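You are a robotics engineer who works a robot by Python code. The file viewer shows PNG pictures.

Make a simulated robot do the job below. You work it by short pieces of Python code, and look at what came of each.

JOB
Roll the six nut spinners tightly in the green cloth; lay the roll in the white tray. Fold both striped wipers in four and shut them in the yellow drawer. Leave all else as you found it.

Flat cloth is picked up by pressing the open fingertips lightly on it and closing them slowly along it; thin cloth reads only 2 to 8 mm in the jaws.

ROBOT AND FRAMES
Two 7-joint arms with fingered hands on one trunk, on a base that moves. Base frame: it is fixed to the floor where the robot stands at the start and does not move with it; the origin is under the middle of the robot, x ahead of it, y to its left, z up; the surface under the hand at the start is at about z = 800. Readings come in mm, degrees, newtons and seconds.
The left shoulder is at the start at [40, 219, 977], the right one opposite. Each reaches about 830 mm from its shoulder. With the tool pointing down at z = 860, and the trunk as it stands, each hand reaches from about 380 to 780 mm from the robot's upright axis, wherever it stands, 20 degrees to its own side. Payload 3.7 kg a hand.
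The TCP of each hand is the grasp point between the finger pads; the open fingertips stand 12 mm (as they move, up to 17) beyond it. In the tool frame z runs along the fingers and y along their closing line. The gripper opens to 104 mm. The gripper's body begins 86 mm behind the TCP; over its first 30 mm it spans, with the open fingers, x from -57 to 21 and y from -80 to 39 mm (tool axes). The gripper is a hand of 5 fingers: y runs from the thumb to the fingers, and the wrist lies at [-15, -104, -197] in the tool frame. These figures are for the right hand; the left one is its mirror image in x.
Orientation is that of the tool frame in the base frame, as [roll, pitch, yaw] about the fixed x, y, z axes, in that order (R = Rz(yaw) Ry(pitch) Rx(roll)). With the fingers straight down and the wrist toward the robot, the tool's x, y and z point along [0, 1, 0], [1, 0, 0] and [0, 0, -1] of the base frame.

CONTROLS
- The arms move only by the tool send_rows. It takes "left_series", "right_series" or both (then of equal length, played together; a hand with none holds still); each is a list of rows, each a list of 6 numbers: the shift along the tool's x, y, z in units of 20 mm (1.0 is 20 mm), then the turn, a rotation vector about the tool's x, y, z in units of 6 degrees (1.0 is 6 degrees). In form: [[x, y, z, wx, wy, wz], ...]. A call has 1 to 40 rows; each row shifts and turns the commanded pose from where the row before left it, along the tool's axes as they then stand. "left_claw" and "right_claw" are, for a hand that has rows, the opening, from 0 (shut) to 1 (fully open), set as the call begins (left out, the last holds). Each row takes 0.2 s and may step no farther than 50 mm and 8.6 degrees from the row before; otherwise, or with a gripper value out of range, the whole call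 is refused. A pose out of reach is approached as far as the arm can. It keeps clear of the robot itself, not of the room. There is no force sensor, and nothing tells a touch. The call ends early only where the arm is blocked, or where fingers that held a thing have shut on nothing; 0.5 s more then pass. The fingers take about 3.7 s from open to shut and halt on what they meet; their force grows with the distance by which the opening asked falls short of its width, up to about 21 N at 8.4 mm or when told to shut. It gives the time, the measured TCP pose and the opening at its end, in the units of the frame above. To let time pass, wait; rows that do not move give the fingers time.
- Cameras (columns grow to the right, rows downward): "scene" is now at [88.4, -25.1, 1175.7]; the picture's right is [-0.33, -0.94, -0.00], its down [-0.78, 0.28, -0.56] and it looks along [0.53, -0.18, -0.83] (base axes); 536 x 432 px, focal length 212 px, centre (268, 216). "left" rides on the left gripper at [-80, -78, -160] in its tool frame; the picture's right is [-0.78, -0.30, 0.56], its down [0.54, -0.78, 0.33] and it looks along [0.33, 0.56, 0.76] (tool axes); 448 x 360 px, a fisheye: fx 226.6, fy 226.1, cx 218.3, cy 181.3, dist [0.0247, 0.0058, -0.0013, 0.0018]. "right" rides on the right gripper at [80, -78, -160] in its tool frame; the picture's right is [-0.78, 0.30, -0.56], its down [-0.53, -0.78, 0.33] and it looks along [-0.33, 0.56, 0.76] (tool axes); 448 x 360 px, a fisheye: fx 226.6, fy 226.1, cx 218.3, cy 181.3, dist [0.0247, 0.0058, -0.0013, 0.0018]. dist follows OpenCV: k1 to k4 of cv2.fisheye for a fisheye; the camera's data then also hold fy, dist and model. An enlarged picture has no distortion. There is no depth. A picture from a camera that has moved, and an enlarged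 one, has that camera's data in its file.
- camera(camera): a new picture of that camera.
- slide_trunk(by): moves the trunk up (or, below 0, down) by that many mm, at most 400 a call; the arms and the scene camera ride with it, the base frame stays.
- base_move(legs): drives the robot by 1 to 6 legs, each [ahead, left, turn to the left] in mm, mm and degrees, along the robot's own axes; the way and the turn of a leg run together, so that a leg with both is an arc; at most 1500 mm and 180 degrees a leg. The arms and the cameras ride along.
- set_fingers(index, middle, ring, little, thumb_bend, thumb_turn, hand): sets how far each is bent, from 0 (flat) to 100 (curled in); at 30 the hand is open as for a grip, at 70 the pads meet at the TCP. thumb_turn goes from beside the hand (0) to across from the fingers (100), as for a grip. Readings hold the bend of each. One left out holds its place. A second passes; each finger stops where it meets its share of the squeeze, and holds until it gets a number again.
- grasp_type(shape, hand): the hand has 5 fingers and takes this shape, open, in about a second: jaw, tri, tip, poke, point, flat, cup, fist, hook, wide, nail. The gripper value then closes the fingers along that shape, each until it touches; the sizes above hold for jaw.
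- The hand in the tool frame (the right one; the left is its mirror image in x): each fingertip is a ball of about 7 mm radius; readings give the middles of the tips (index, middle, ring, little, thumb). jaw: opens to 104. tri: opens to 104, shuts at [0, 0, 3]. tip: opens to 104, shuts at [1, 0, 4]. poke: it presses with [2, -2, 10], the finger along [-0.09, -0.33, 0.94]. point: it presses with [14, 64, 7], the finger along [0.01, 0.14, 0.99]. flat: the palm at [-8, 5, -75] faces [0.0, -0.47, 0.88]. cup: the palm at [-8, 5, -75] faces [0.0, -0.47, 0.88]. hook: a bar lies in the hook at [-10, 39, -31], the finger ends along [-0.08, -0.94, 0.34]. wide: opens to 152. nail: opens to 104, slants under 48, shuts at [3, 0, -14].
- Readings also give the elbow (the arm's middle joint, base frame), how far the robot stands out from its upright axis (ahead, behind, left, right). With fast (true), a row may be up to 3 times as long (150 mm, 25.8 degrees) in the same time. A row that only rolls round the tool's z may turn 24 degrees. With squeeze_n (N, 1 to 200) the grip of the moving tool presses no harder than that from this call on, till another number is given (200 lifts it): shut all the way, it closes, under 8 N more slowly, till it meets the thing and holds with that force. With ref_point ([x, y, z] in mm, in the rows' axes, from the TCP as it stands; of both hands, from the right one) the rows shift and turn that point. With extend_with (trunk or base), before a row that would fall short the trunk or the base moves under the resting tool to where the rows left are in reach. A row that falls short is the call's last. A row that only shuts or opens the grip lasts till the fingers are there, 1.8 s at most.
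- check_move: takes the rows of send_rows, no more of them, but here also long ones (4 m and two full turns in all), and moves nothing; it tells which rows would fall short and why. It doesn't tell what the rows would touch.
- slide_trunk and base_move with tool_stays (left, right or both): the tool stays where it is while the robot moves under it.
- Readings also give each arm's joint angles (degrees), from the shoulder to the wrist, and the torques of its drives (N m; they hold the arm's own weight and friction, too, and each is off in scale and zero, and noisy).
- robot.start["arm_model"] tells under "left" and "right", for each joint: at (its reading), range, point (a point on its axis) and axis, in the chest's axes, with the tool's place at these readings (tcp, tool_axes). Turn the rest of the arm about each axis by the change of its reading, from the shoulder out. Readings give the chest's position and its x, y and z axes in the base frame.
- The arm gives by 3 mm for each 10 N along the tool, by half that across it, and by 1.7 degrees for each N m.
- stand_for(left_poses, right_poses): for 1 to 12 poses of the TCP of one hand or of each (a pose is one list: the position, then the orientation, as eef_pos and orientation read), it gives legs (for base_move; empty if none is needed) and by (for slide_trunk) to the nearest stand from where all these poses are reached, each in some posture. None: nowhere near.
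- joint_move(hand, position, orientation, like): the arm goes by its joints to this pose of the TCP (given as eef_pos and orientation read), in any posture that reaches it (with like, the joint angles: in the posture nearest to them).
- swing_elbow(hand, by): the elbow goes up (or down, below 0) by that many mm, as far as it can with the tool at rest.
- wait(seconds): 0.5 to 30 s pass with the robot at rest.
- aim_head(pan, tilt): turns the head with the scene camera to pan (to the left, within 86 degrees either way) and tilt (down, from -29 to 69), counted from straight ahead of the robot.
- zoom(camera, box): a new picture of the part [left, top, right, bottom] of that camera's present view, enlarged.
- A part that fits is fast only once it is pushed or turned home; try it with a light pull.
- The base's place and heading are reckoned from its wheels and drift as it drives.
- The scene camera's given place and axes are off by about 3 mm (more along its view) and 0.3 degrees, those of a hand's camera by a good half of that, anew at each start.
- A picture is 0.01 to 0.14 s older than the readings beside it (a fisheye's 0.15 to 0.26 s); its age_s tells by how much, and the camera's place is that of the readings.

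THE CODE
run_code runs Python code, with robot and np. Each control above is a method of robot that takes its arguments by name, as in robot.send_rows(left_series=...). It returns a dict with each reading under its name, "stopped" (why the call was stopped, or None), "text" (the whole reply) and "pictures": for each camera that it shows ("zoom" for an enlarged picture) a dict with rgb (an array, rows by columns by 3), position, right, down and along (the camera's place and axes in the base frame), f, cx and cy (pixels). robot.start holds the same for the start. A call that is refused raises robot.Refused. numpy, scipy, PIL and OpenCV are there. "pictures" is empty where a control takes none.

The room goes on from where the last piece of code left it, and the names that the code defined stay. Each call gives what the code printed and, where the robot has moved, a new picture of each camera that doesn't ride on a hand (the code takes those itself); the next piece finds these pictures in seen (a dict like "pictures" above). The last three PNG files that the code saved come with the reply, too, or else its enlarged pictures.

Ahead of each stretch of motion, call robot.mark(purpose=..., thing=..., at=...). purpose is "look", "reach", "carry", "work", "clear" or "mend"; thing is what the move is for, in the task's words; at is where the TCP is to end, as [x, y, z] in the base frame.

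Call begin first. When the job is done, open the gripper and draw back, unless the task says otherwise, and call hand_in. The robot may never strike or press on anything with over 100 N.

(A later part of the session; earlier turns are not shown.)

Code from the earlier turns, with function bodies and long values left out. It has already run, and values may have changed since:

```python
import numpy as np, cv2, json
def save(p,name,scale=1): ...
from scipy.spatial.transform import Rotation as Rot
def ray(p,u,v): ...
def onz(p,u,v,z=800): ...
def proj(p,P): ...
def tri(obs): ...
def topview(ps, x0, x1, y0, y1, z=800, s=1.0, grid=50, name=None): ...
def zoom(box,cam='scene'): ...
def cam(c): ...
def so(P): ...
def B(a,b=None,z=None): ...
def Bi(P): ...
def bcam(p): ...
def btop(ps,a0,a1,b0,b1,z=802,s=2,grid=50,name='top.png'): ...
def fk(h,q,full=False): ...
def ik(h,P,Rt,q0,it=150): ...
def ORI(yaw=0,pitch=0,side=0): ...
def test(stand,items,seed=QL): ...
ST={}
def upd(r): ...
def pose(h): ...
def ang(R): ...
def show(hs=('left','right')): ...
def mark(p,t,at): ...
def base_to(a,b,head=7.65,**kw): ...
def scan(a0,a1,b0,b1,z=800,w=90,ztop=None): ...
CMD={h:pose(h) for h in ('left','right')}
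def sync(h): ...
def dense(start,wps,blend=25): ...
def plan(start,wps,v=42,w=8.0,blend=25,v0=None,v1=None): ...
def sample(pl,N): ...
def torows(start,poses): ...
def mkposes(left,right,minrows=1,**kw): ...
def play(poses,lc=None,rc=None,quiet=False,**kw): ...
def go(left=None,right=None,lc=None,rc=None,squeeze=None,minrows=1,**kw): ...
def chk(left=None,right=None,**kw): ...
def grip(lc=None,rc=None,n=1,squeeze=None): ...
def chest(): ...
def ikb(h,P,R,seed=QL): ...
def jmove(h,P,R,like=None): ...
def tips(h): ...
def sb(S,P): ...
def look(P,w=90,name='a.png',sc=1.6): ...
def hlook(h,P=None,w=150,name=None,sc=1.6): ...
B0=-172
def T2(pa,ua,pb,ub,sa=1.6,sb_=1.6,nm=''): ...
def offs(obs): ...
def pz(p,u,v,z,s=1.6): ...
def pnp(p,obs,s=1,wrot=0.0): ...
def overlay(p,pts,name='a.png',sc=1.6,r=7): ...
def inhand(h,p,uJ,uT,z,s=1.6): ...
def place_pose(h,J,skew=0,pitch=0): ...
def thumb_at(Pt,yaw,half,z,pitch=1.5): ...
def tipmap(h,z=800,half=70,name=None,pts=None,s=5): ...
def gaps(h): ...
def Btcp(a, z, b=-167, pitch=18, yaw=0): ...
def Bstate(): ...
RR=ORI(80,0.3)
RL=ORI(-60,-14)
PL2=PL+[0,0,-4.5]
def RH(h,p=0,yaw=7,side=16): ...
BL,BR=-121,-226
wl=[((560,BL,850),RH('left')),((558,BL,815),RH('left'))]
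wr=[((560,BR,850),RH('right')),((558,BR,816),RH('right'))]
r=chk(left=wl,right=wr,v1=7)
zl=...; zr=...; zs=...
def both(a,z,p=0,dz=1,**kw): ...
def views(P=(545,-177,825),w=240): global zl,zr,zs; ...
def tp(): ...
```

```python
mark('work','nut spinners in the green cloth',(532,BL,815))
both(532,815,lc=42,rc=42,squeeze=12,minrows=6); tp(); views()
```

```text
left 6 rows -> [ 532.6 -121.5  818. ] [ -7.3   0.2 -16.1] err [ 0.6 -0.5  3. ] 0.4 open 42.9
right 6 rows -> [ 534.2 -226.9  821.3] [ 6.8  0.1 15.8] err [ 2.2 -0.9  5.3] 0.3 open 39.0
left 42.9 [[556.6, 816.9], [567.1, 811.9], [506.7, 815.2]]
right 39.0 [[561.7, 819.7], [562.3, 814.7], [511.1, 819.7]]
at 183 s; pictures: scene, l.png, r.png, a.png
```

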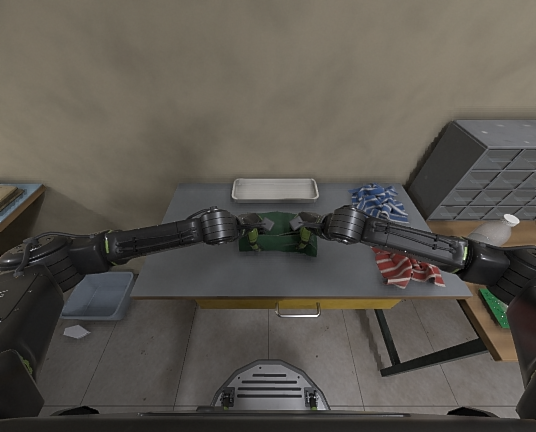

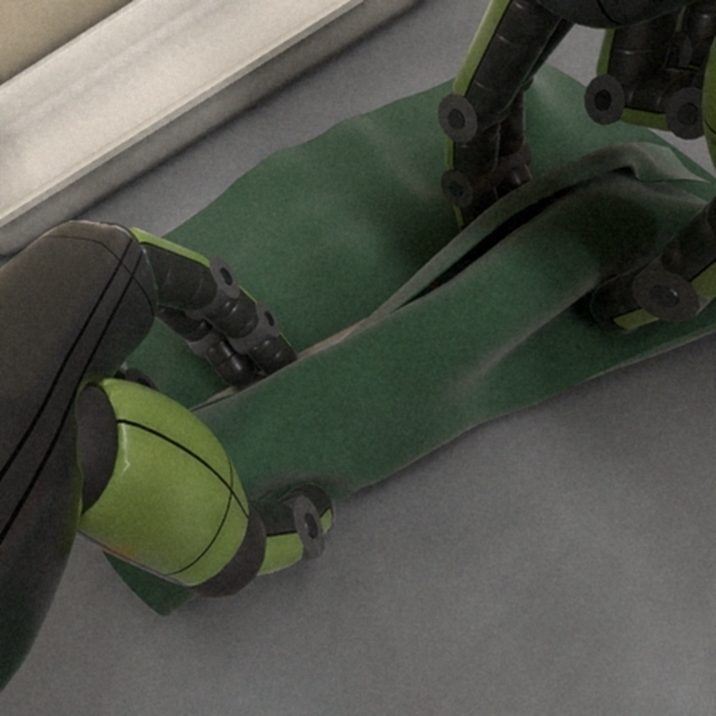

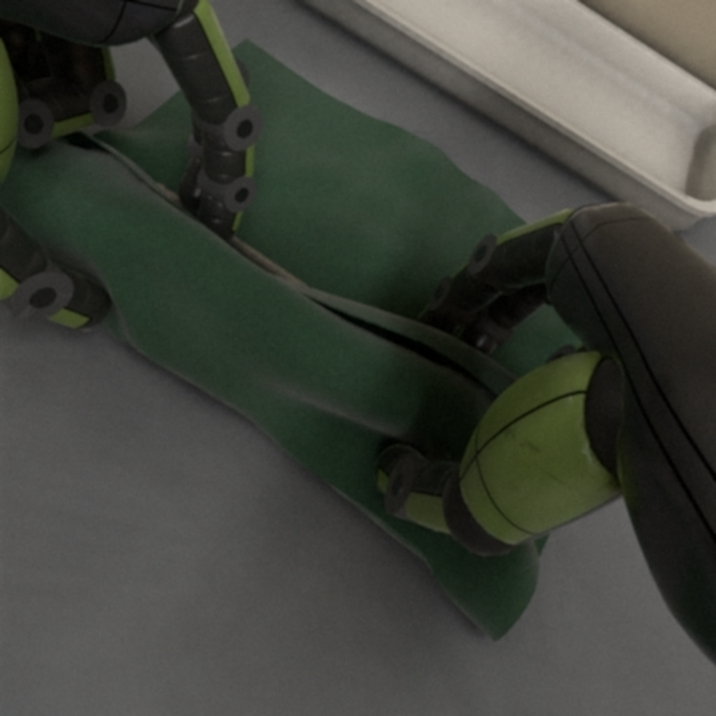

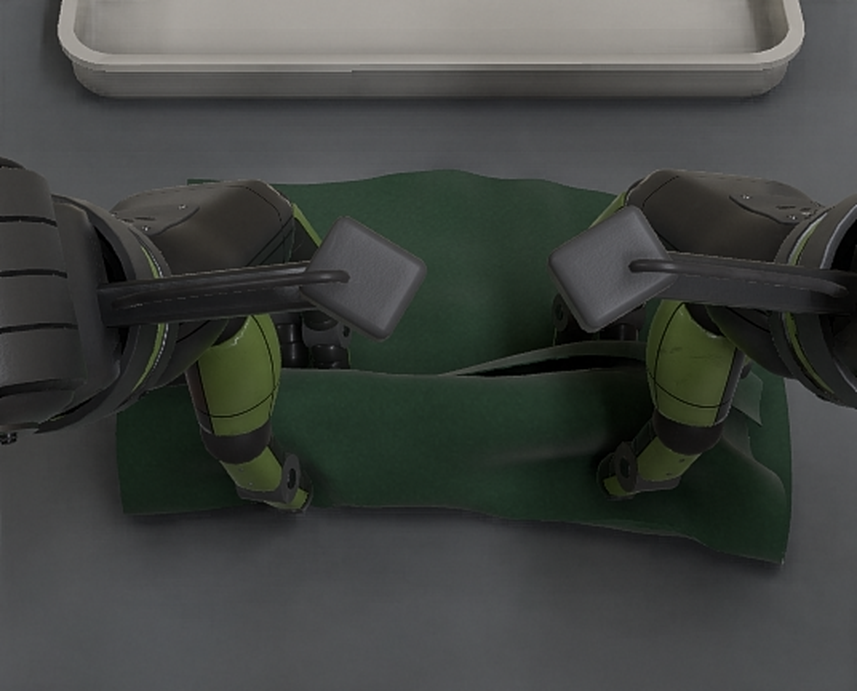

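```python
def grip_pose(h,ca,cz,p,b=None):
    R=RH(h,p); b=(BL if h=='left' else BR) if b is None else b
    return np.array([ca,b,cz])-R@np.array([0,0,3.3]),R
mark('work','nut spinners in the green cloth',(532,BL,816))
grip(lc=25,squeeze=12); tp()
mark('mend','nut spinners in the green cloth',(522,BR,822))
# open, then sink the thumb behind the skirt with the fingers a little higher
go(right=[grip_pose('right',524,821,6)],rc=72,minrows=6)
go(right=[grip_pose('right',522,817.5,13)],v=5); tp()
views()
```

```text
left 1 rows -> [ 532.4 -121.5  818.4] [ -7.3   0.2 -16.1] err [ 0.4 -0.5  3.4] 0.4 open 38.6
left 38.6 [[554.5, 817.1], [565.3, 812.7], [507.7, 815.8]]
right 40.6 [[561.5, 818.8], [562.0, 813.7], [508.0, 818.7]]
right 6 rows -> [ 524.1 -227.7  825.6] [ 7.1  5.8 15.2] err [ 0.3 -0.8  1.4] 0.2 open 71.0
right 1 rows -> [ 522.1 -227.2  822.6] [ 7.3 13.  14. ] err [ 0.7 -0.3  2. ] 0.4 open 71.0
left 34.7 [[554.3, 815.9], [558.1, 812.5], [510.1, 815.4]]
right 71.0 [[562.6, 831.3], [566.0, 826.2], [481.6, 809.9]]
at 187 s; pictures: scene, l.png, r.png, a.png
```

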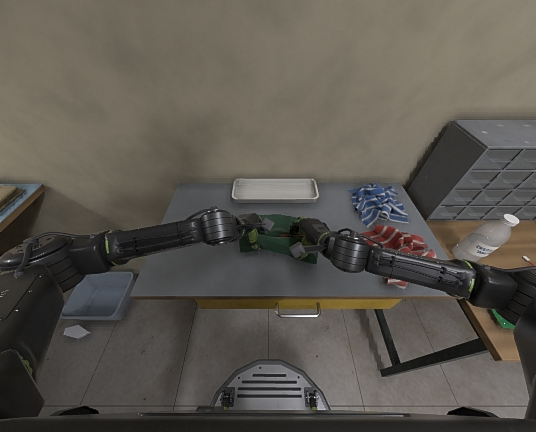

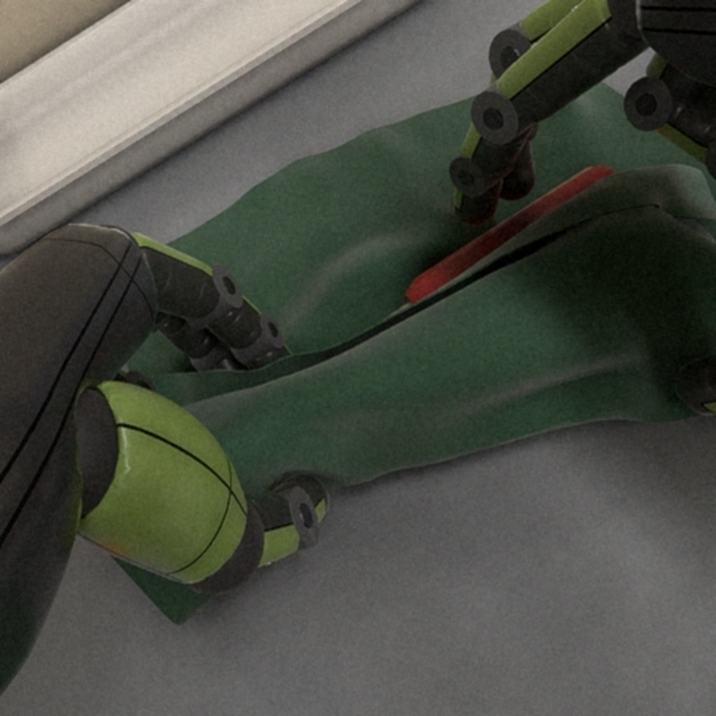

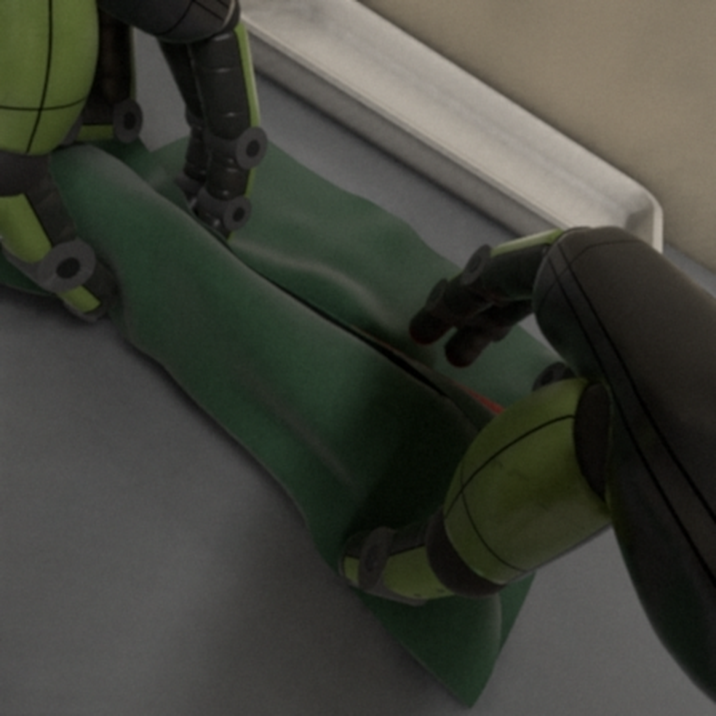

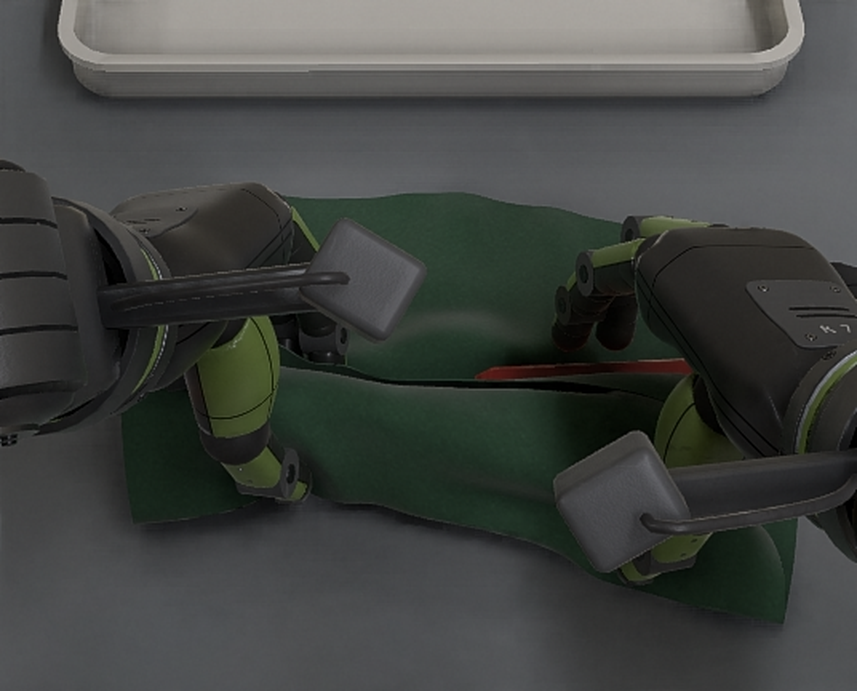

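```python
show()
views((535,-177,820),200)
```

```text
left [ 532.  -120.9  817.3] [ -7.2  -0.  -16. ] open 34.7 tri q [ 62.  35. -84. 109.  34. -62.  81.] elb [ 337.  236. 1022.]
right [ 522.1 -227.2  822.6] [ 7.3 13.  14. ] open 71.0 tri q [ 52.  46. -80. 120.  13. -59.  82.] elb [ 282. -581. 1004.]
t 186.6 base [  57.3 -149.5] 7.5 chest z 1146.4
at 187 s; pictures: l.png, r.png, a.png
```

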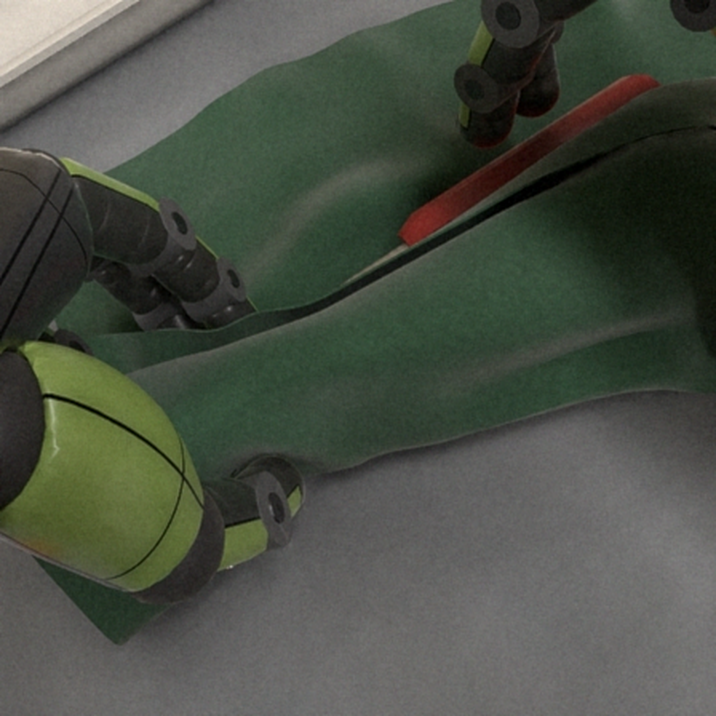

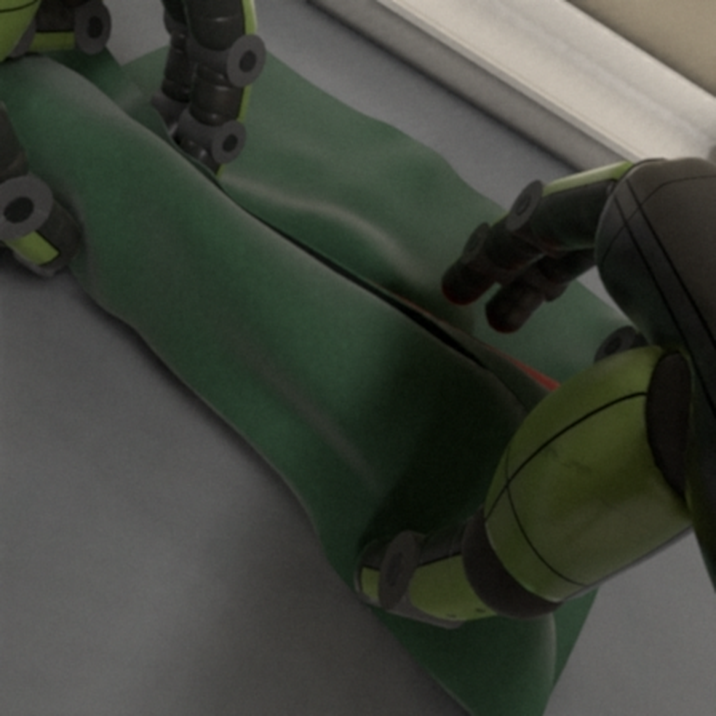

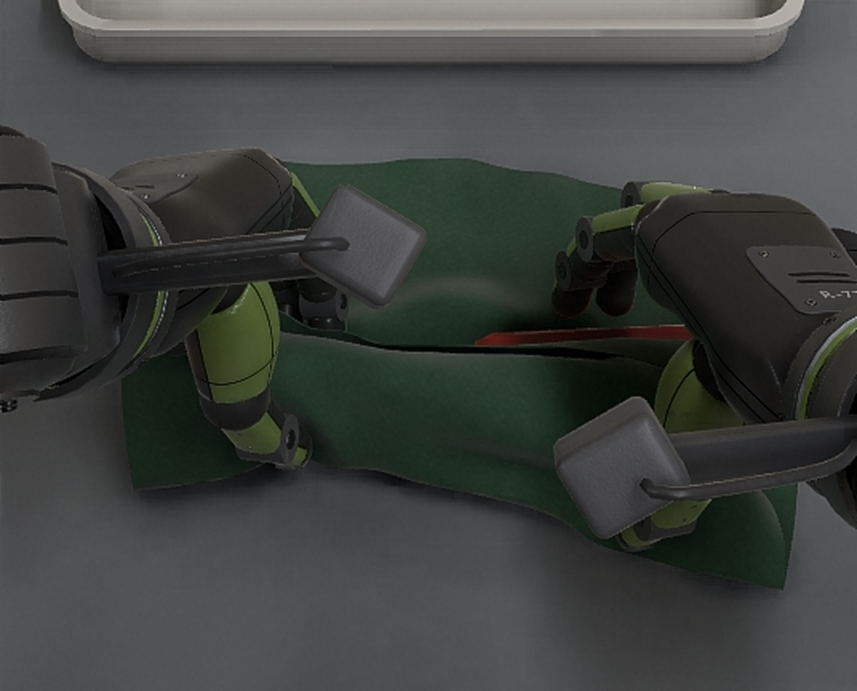

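```python
print(T2(zl,(404,236),zs,(477,341)))
print(np.round(tips('right'),1)); print(np.round(tips('left'),1))
for u,v in [(477,341),(560,335),(685,330)]: print(pz(zs,u,v,814))
for u,v in [(404,236),(520,160),(645,82)]: print(pz(zl,u,v,814))
```

```text
 [ 552.  -186.7  821.2] [1. 1.]
[ 552.03012629 -186.74937034  821.22187512]
[[ 562.6 -212.7  831.3]
 [ 566.  -229.5  826.2]
 [ 509.2 -266.6  867.1]
 [ 509.6 -279.5  871. ]
 [ 481.6 -231.3  809.9]]
[[ 554.3 -133.4  815.9]
 [ 558.1 -116.5  812.5]
 [ 530.1  -79.7  867.5]
 [ 531.9  -68.1  870.8]
 [ 510.1 -119.4  815.4]]
[ 558.43241782 -187.91567939  814.        ]
[ 561.19176248 -218.83940035  814.        ]
[ 563.49966374 -265.51287636  814.        ]
[ 555.28353147 -187.8147635   814.        ]
[ 557.14690993 -228.09238134  814.        ]
[ 558.0120793  -270.25501755  814.        ]
at 187 s; pictures: none, as the robot has not moved
```

```python
print(ST['right_fingertips'],ST['left_fingertips'])
def tipsat(h,P,R,t=None): return P+np.array(ST[h+'_fingertips'] if t is None else t)[[0,1,4]]@R.T
P1,R1=grip_pose('right',527,815.5,7); P2,R2=grip_pose('right',528,813.5,2)
print(tipsat('right',P1,R1)); print(tipsat('right',P2,R2))
mark('work','green cloth with the nut spinners',(532,-226,816))
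go(right=[(P1,R1),(P2,R2)],rc=80,minrows=4)
print(np.round(tips('right')[[0,1,4]],1))
views((535,-177,820),200)
```

```text
[[8.7, 42.9, 3.2], [-9.1, 42.9, 4.2], [-24.9, -7.3, -55.0], [-36.3, -7.7, -62.1], [0.3, -42.5, 3.4]] [[-8.9, 23.6, 4.0], [8.6, 25.3, 2.5], [25.2, -7.1, -59.5], [35.6, -6.7, -65.9], [-0.7, -22.0, 2.2]]
[[ 567.95062087 -212.49852305  823.04100596]
 [ 570.70205812 -229.20785968  817.46716864]
 [ 485.09463645 -230.86585984  810.34113248]]
[[ 569.45203337 -212.49852305  817.44322838]
 [ 571.70720864 -229.20785968  811.65079764]
 [ 485.80447408 -230.86585984  812.01305661]]
right 4 rows -> [ 529.6 -227.5  818. ] [ 7.   2.  15.6] err [ 1.6 -0.6  1.3] 0.2 open 79.6
[[ 573.9 -212.   818.3]
 [ 577.  -228.3  813.8]
 [ 481.6 -232.8  813.1]]
at 188 s; pictures: scene, l.png, r.png, a.png
```

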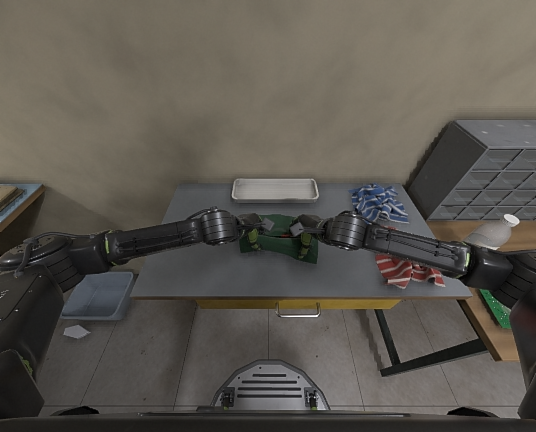

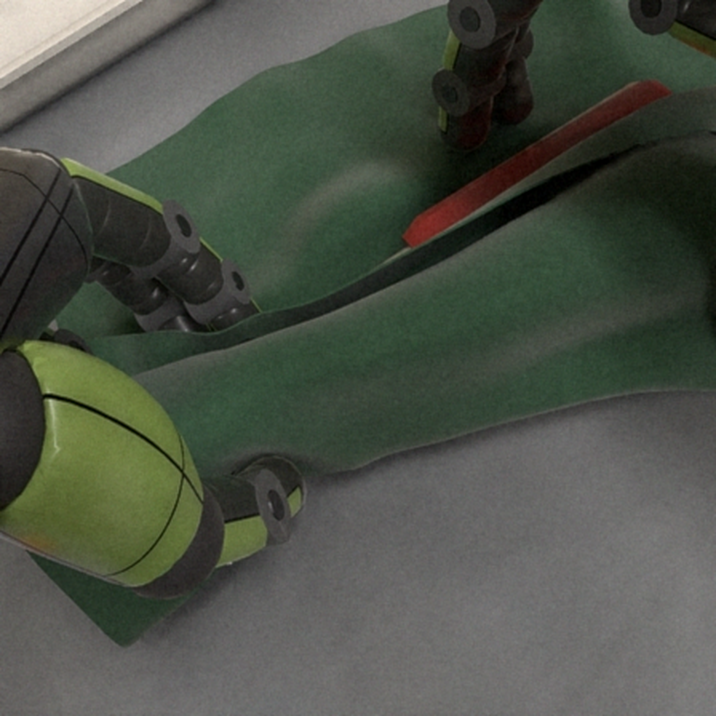

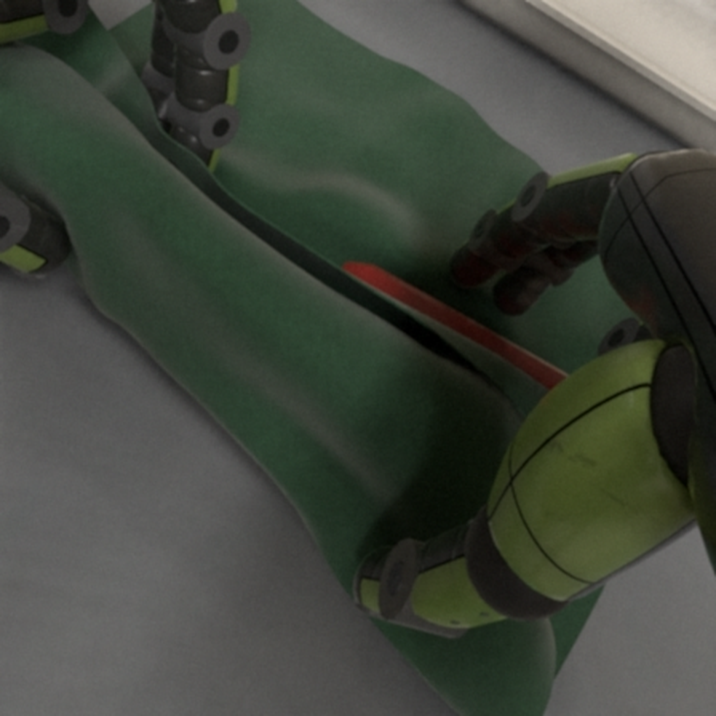

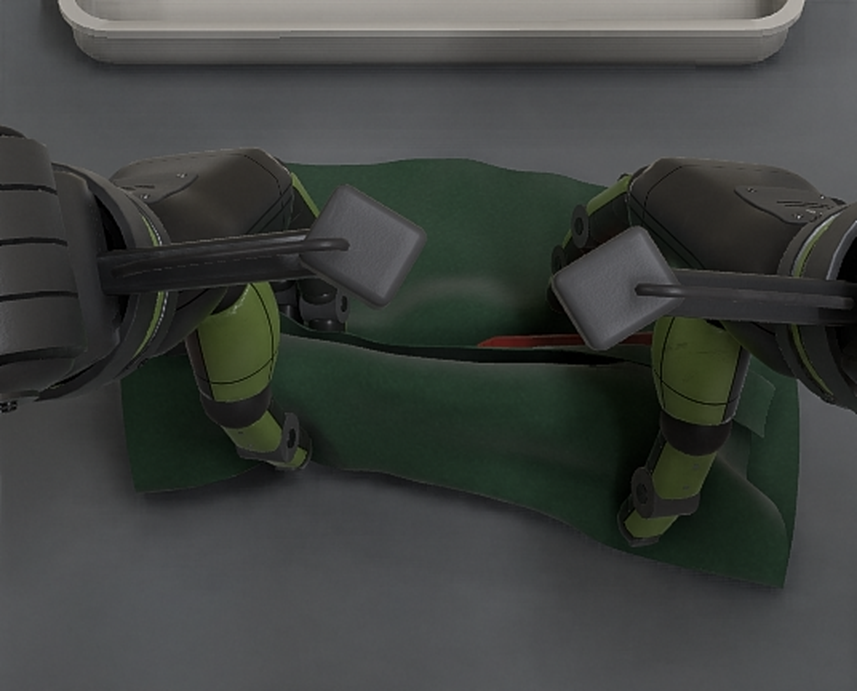

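```python
P3,R3=grip_pose('right',533,812.5,3)
go(right=[(P3,R3)],rc=25,squeeze=12,minrows=9)
print(np.round(tips('right')[[0,1,4]],1),ST['left_opening'])
views((535,-177,820),200)
```

```text
right 9 rows -> [ 534.1 -226.8  817.2] [ 7.   3.1 15.5] err [1.1 0.1 1.5] 0.2 open 35.5
[[ 558.5 -215.2  817.5]
 [ 562.3 -231.1  812.8]
 [ 520.9 -227.3  815.5]] 28.9
at 191 s; pictures: scene, l.png, r.png, a.png
```

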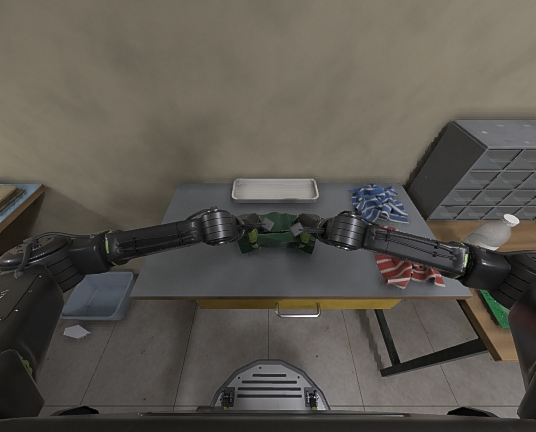

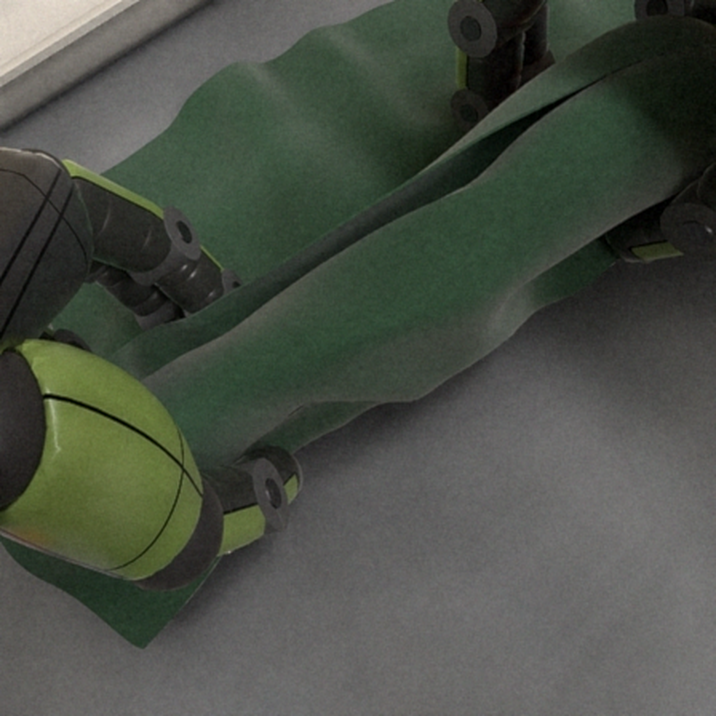

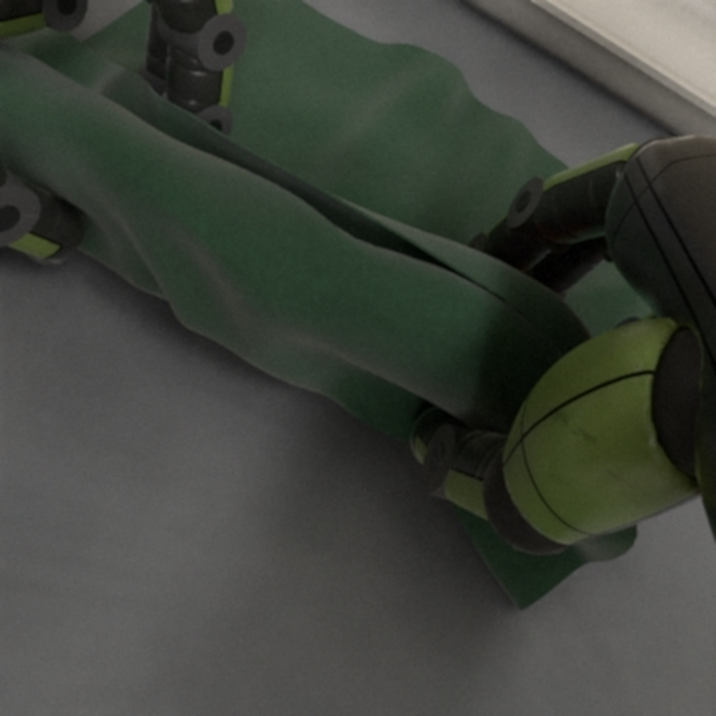

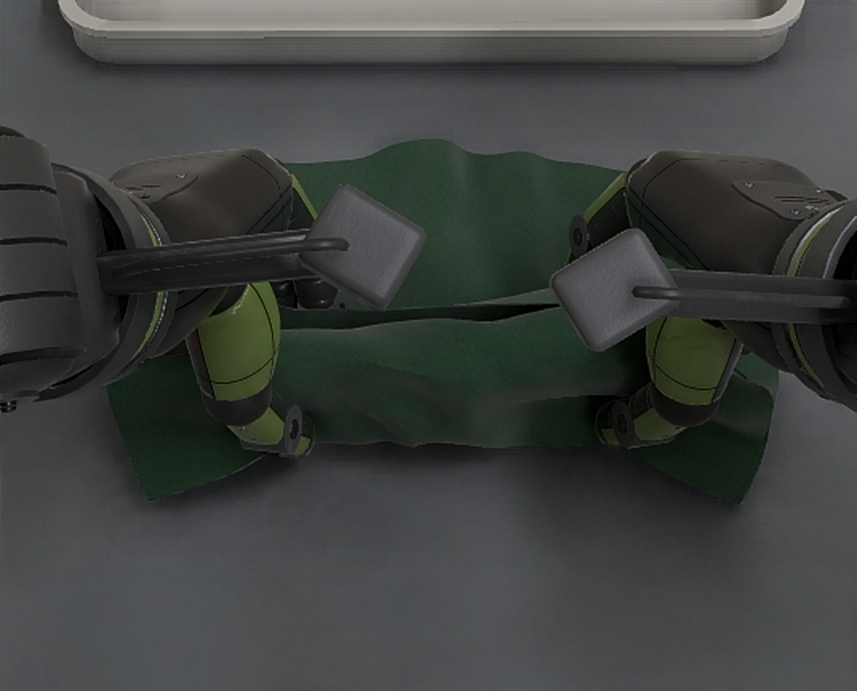

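```python
print(np.round(tips('left')[[0,1,4]],1)); print(np.round(tips('right')[[0,1,4]],1))
zl=hlook('left',P=(552,-205,830),w=110,name='l.png',sc=2); zr=hlook('right',P=(548,-140,830),w=110,name='r.png',sc=2); zs=look((540,-177,830),70,sc=1.6)
for p in (zl,zr,zs): print(np.round(Bi(p['position']),1),p['rgb'].shape)
```

```text
[[ 549.  -131.3  816.2]
 [ 556.9 -116.1  812.5]
 [ 514.1 -120.6  816. ]]
[[ 558.5 -215.2  817.5]
 [ 562.3 -231.1  812.8]
 [ 520.9 -227.3  815.5]]
[ 451.6 -143.5  992.6] (448, 448, 3)
[ 443.5 -203.7  989. ] (448, 448, 3)
[ 155.9 -148.1 1356.3] (432, 536, 3)
at 191 s; pictures: l.png, r.png, a.png
```

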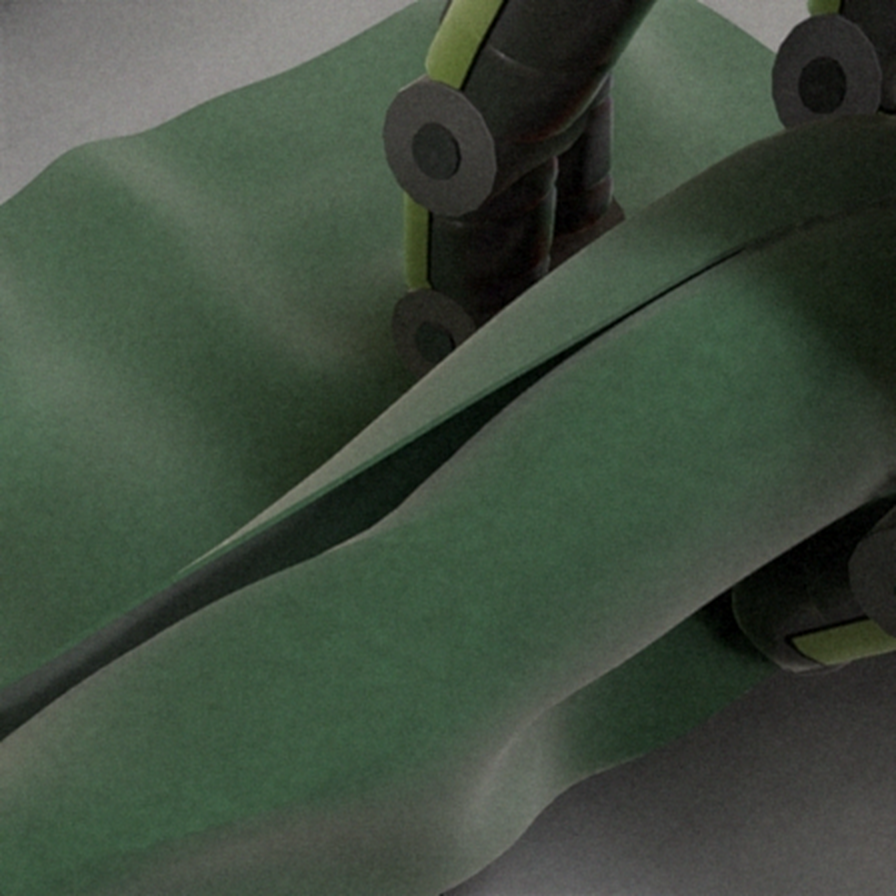

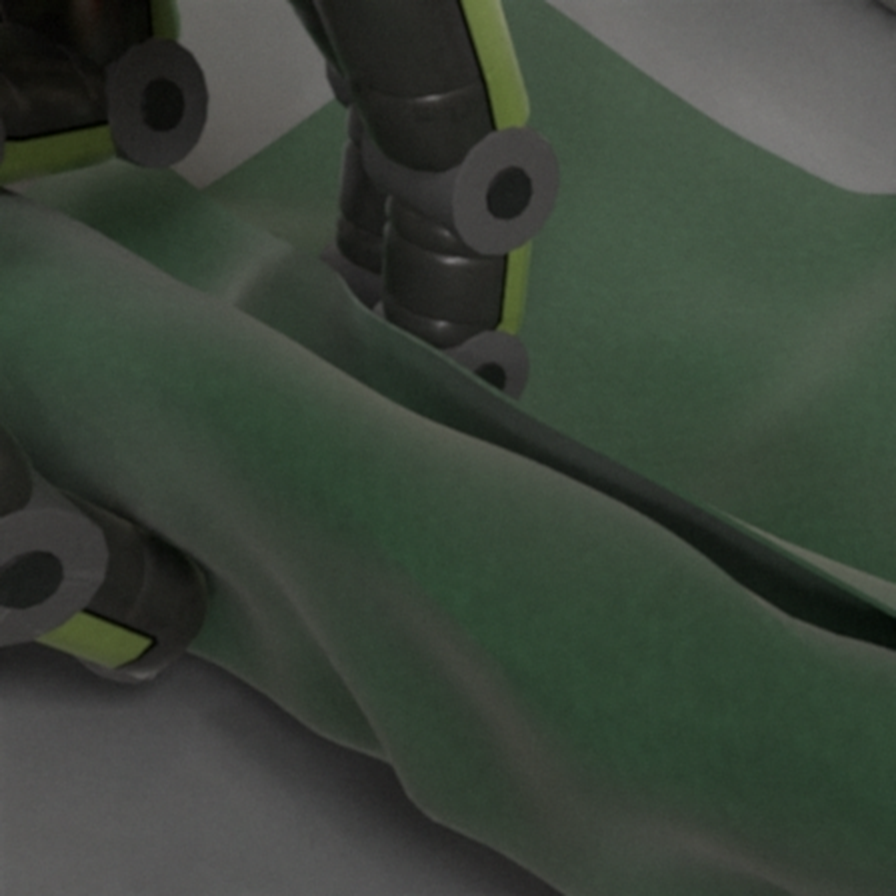

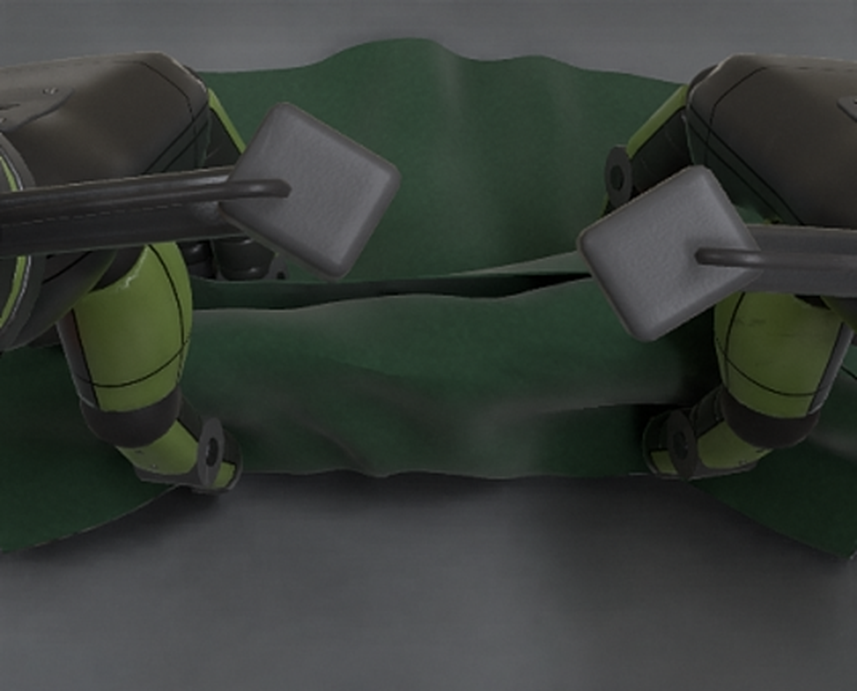

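```python
def curve(pa,pts,sa,pb,poly,sb,zr_=(798,880)):
    poly=np.array(poly,float); out=[]
    for u,v in pts:
        zz=np.arange(zr_[0],zr_[1],0.25); X=np.array([onz(pa,u/sa,v/sa,z) for z in zz]); uv=proj(pb,X)*sb
        d=uv[:,1]-np.interp(uv[:,0],poly[:,0],poly[:,1]); i=np.argmin(abs(d)); out.append(Bi(X[i])); print((u,v),np.round(Bi(X[i]),1),round(d[i],1))
    return np.array(out)
hem=[(200,280),(300,282),(400,278),(450,275),(520,273),(590,272)]
print('hem'); curve(zl,[(0,680),(175,572),(400,448),(560,357)],2,zs,hem,1.6); curve(zr,[(370,315),(500,390),(700,500),(890,615)],2,zs,hem,1.6)
print('rear edge'); curve(zl,[(450,890),(580,780),(680,735)],2,zs,[(250,474),(380,476),(500,478),(640,476)],1.6)
print('ridge'); curve(zl,[(0,740),(200,610),(380,525),(500,410)],2,zs,[(200,310),(300,308),(400,295),(500,297),(580,280)],1.6)
for u,v in [(250,70),(400,40),(480,60),(650,80)]: print(pz(zs,u,v,803))
```

```text
hem
(0, 680) [ 536.8 -149.8  862. ] 0.0
(175, 572) [ 532.8 -168.9  868.5] -0.0
(400, 448) [ 524.5 -188.2  879.8] 2.6
(560, 357) [ 524.  -203.4  879.8] 5.5
(370, 315) [ 522.8 -141.7  879.8] 0.3
(500, 390) [ 523.  -154.4  879.8] 1.2
(700, 500) [ 523.9 -173.9  879.8] 2.1
(890, 615) [ 523.8 -193.3  879.8] 5.5
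rear edge
(450, 890) [ 510.2 -181.8  817.8] -0.0
(580, 780) [ 517.4 -204.8  806.8] -0.1
(680, 735) [ 514.1 -215.3  812. ] -0.1
ridge
(0, 740) [ 537.  -146.9  851.8] -0.0
(200, 610) [ 528.6 -168.8  867.2] -0.0
(380, 525) [ 520.  -183.1  878. ] -0.0
(500, 410) [ 528.7 -201.1  870. ] -0.0
[ 658.80775592 -128.19145279  803.        ]
[ 670.60440331 -171.6637078   803.        ]
[ 662.70194279 -194.63150412  803.        ]
[ 654.90389444 -243.12436678  803.        ]
at 191 s; pictures: none, as the robot has not moved
```

```python
def Rb(d): return Rot.from_euler('y',d,degrees=True).as_matrix()   # d>0: rolls forward (top moves to +a)
def rollwp(h,piv,d,da=0,dz=0,n=4,P0=None):
    P,R=CMD[h] if P0 is None else P0; c=np.array([piv[0],P[1],piv[1]]); out=[]
    for k in range(1,n+1):
        f=k/n; Q=Rb(d*f); out.append((c+Q@(P-c)+np.array([da,0,dz])*f,Q@R))
    return out
wl=rollwp('left',(553,812),32,da=8,dz=4.5); wr=rollwp('right',(559,813),35,da=6,dz=3)
for h,w in (('left',wl),('right',wr)): print(h,np.round(tipsat(h,*w[-1]),1).tolist())
r=chk(wl,wr,w=6)
if 'every row' in r['text']:
    mark('work','roll the nut spinners in the green cloth',wl[-1][0])
    go(wl,wr,w=6)
    for h in ('left','right'): print(np.round(tips(h)[[0,1,4]],1).tolist())
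    show(); views((550,-177,825),200)
```

```text
left [[558.3, -131.5, 820.2], [563.0, -116.4, 812.9], [528.6, -120.9, 838.5]]
right [[565.4, -215.2, 819.4], [565.7, -231.2, 813.3], [533.5, -227.4, 839.4]]
6 rows: every row is in reach
left fingertips at the last pose, as now bent (base frame): [[572.0, -56.0, 820.0], [573.0, -41.0, 815.0], [578.0, -3.0, 875.0], [578.0, 10.0, 877.0], [542.0, -49.0, 839.0]]
right fingertips at the last pose, as now bent (base frame): [[588.0, -138.0, 821.0], [590.0, -155.0, 817.0], [603.0, -190.0, 879.0], [606.0, -202.0, 881.0], [557.0, -155.0, 841.0]]
left 6 rows -> [ 544.9 -121.1  831.3] [ -8.1 -31.8 -20.4] err [ 0.1 -0.1  1.1] 0.1 open 22.6
right 6 rows -> [ 546.  -227.7  834.6] [  8.2 -31.7  20.2] err [ 0.9 -0.8  1.5] 0.1 open 26.1
[[559.0, -133.3, 821.0], [559.0, -116.7, 814.8], [526.4, -119.4, 839.7]]
[[560.6, -215.4, 823.9], [560.3, -231.2, 818.3], [527.7, -228.7, 843.3]]
left [ 544.9 -121.1  831.3] [ -8.1 -31.8 -20.4] open 22.6 tri q [ 70.  25. -80.  81.  79. -73.  57.] elb [ 375.  188. 1052.]
right [ 546.  -227.7  834.6] [  8.2 -31.7  20.2] open 26.1 tri q [ 70.  32. -78.  84.  81. -73.  52.] elb [ 358. -520. 1056.]
t 193.3 base [  57.3 -149.5] 7.5 chest z 1146.2
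at 194 s; pictures: scene, l.png, r.png, a.png
```

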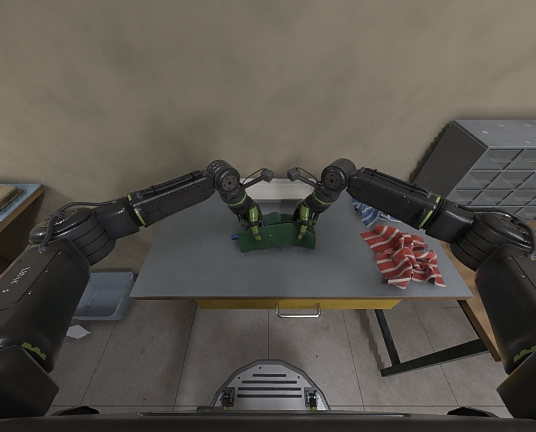

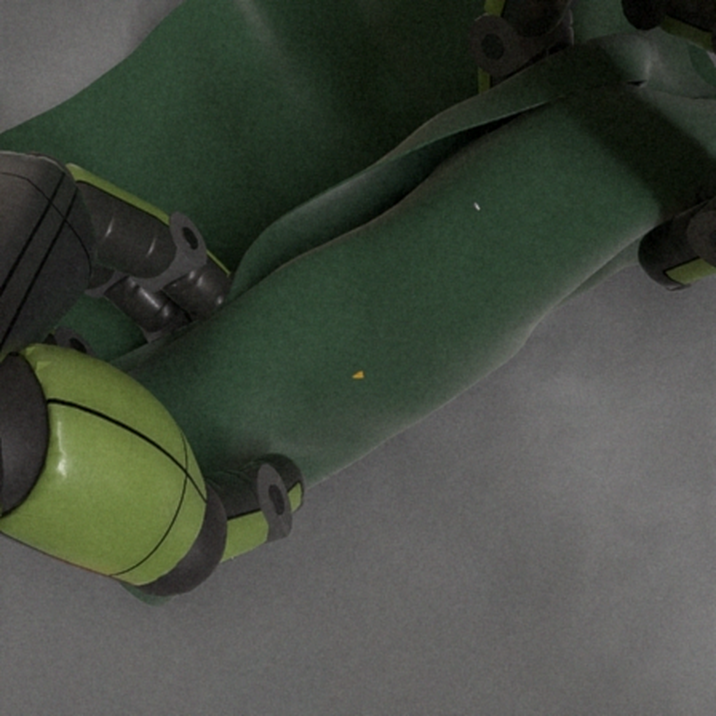

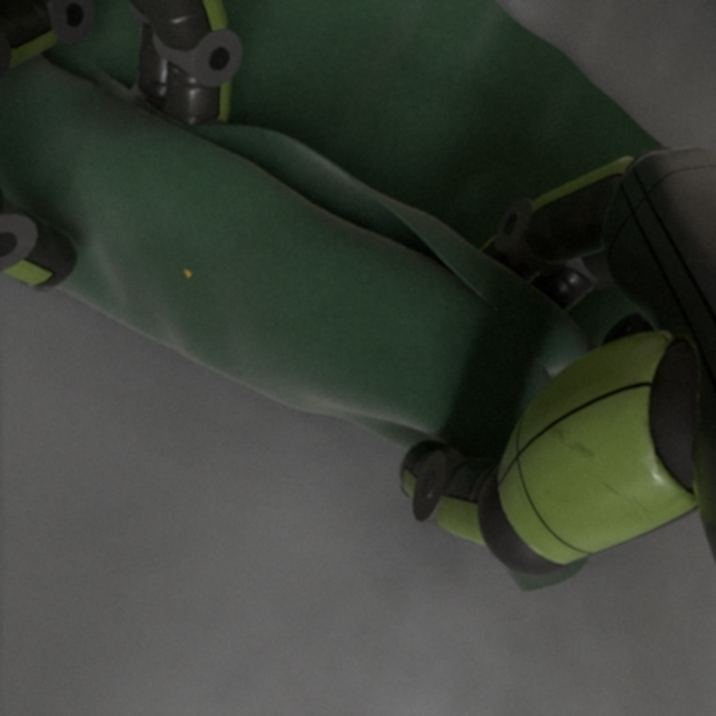

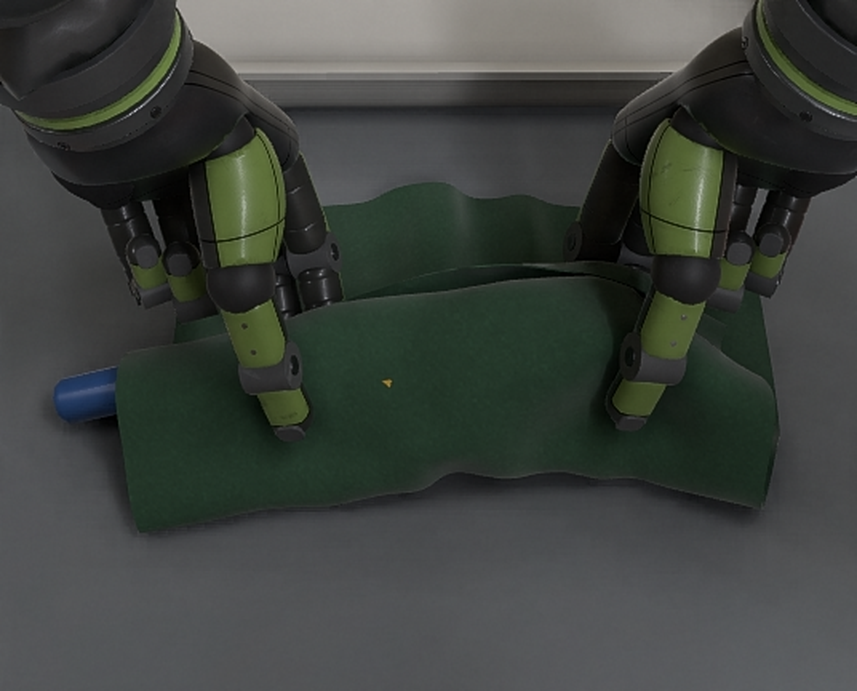

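```python
print('blue end',pz(zs,55,400,820),'cloth left edge',pz(zs,120,400,825))
mark('mend','green cloth with the nut spinners',(533,-121,822))
wl=[grip_pose('left',538,823,-14),grip_pose('left',531,818,2)]; wr=[grip_pose('right',541,824,-14),grip_pose('right',534,818,2)]
go(wl,wr,w=7,lc=34,rc=34)
go([grip_pose('left',529,817,2)],[grip_pose('right',530,817,2)],lc=84,rc=84,minrows=9)
for h in ('left','right'): print(np.round(tips(h)[[0,1,4]],1).tolist())
views((535,-177,820),220)
```

```text
blue end [547.29516654 -34.07680934 820.        ] cloth left edge [543.65220562 -58.51098991 825.        ]
left 5 rows -> [ 531.  -120.1  822.9] [ -7.1   2.1 -16. ] err [0.  0.  1.7] 0.3 open 31.6
right 5 rows -> [ 534.4 -227.1  823.1] [ 7.   2.1 15.6] err [ 0.4 -0.2  1.9] 0.2 open 34.7
left 9 rows -> [ 529.6 -119.9  821.4] [ -7.2   2.  -16. ] err [0.6 0.2 1.2] 0.3 open 84.2
right 9 rows -> [ 531.2 -228.3  821. ] [ 6.9  2.  15.6] err [ 1.2 -1.3  0.8] 0.2 open 83.5
[[577.3, -135.7, 822.1], [578.9, -119.8, 818.2], [480.1, -114.2, 816.7]]
[[578.4, -214.0, 821.2], [581.2, -228.9, 817.2], [481.6, -233.4, 815.7]]
at 198 s; pictures: scene, l.png, r.png, a.png
```

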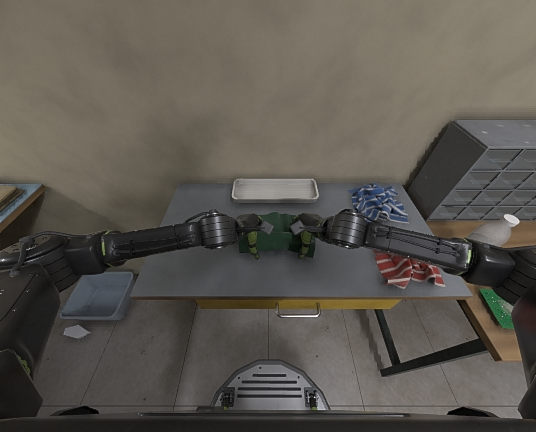

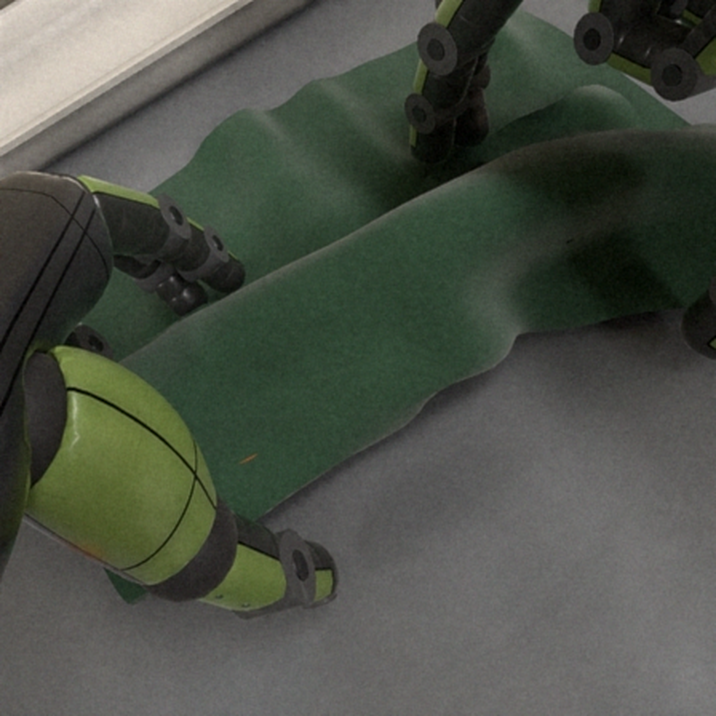

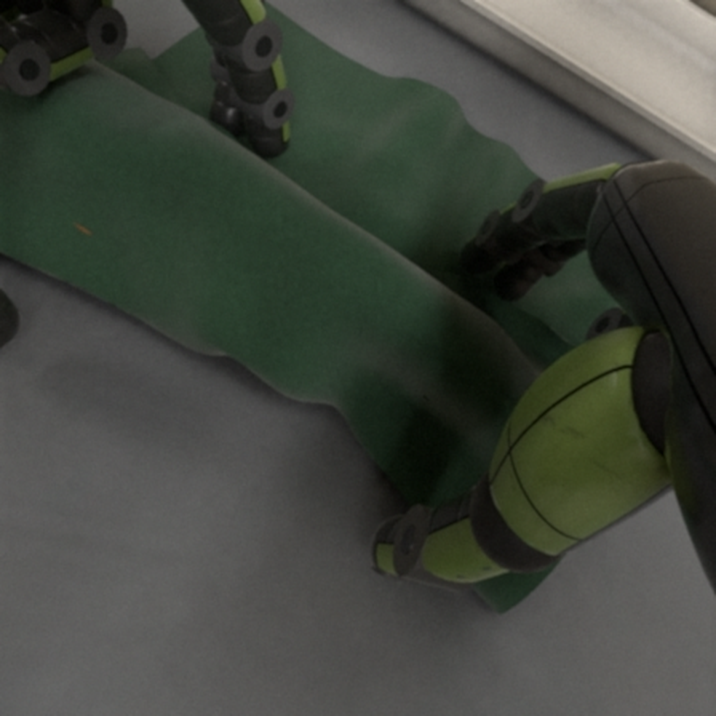

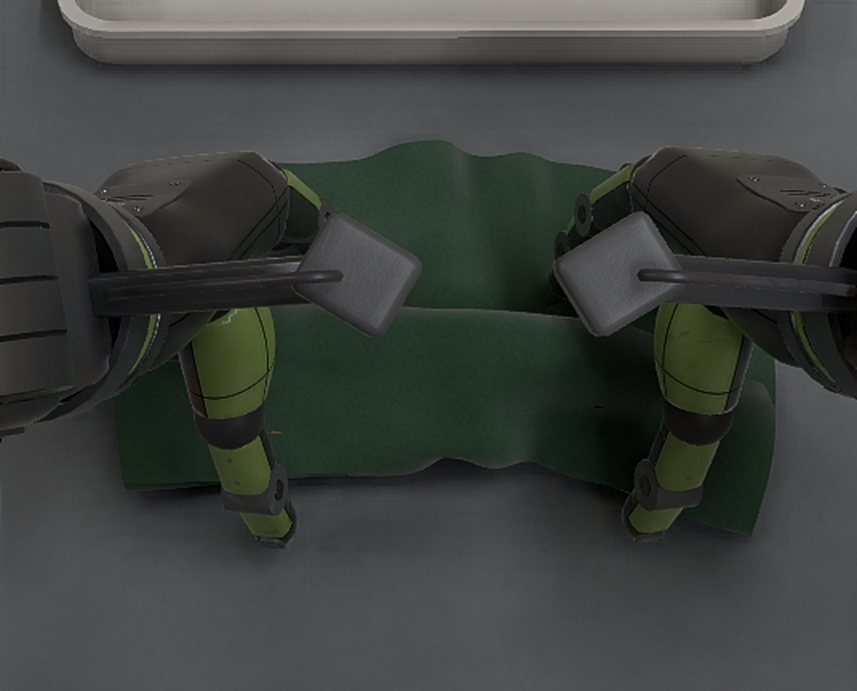

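```python
wl=[((530,-115,875),RH('left',2)),((540,-20,880),ORI(-45,15,-5)),((540,15,850),ORI(-75,25,0))]
wr=[((532,-228,872),RH('right',0)),((570,-232,885),RH('right',-35))]
r=chk(wl,wr)
if 'every row' in r['text']:
    mark('mend','blue nut spinner',(540,15,850))
    go(wl,wr)
    show()
    zl=hlook('left',P=(540,-70,815),w=130,sc=2); zr=hlook('right',P=(560,-177,815),w=260,sc=2); zs=look((560,-177,815),110)
```

```text
11 rows: every row is in reach
left fingertips at the last pose, as now bent (base frame): [[544.0, 41.0, 868.0], [560.0, 48.0, 868.0], [546.0, 124.0, 898.0], [555.0, 132.0, 903.0], [517.0, 128.0, 827.0]]
right fingertips at the last pose, as now bent (base frame): [[633.0, -135.0, 858.0], [634.0, -151.0, 853.0], [626.0, -191.0, 926.0], [631.0, -203.0, 929.0], [555.0, -166.0, 913.0]]
left 11 rows -> [541.4  15.2 850.6] [-75.   25.2  -0.3] err [1.4 0.2 0.6] 0.4 open 84.2
right 11 rows -> [ 571.3 -232.4  886.4] [  8.5 -34.6  20.4] err [ 1.3 -0.4  1.4] 0.4 open 83.5
left [541.4  15.2 850.6] [-75.   25.2  -0.3] open 84.2 tri q [ 57.  57. -74.  90. 134. -43. -76.] elb [ 257.  328. 1051.]
right [ 571.3 -232.4  886.4] [  8.5 -34.6  20.4] open 83.5 tri q [ 76.  29. -76.  75.  87. -80.  47.] elb [ 374. -503. 1082.]
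t 201.3 base [  57.3 -149.5] 7.5 chest z 1146.4
at 201 s; pictures: scene, l.png, r.png, a.png
```

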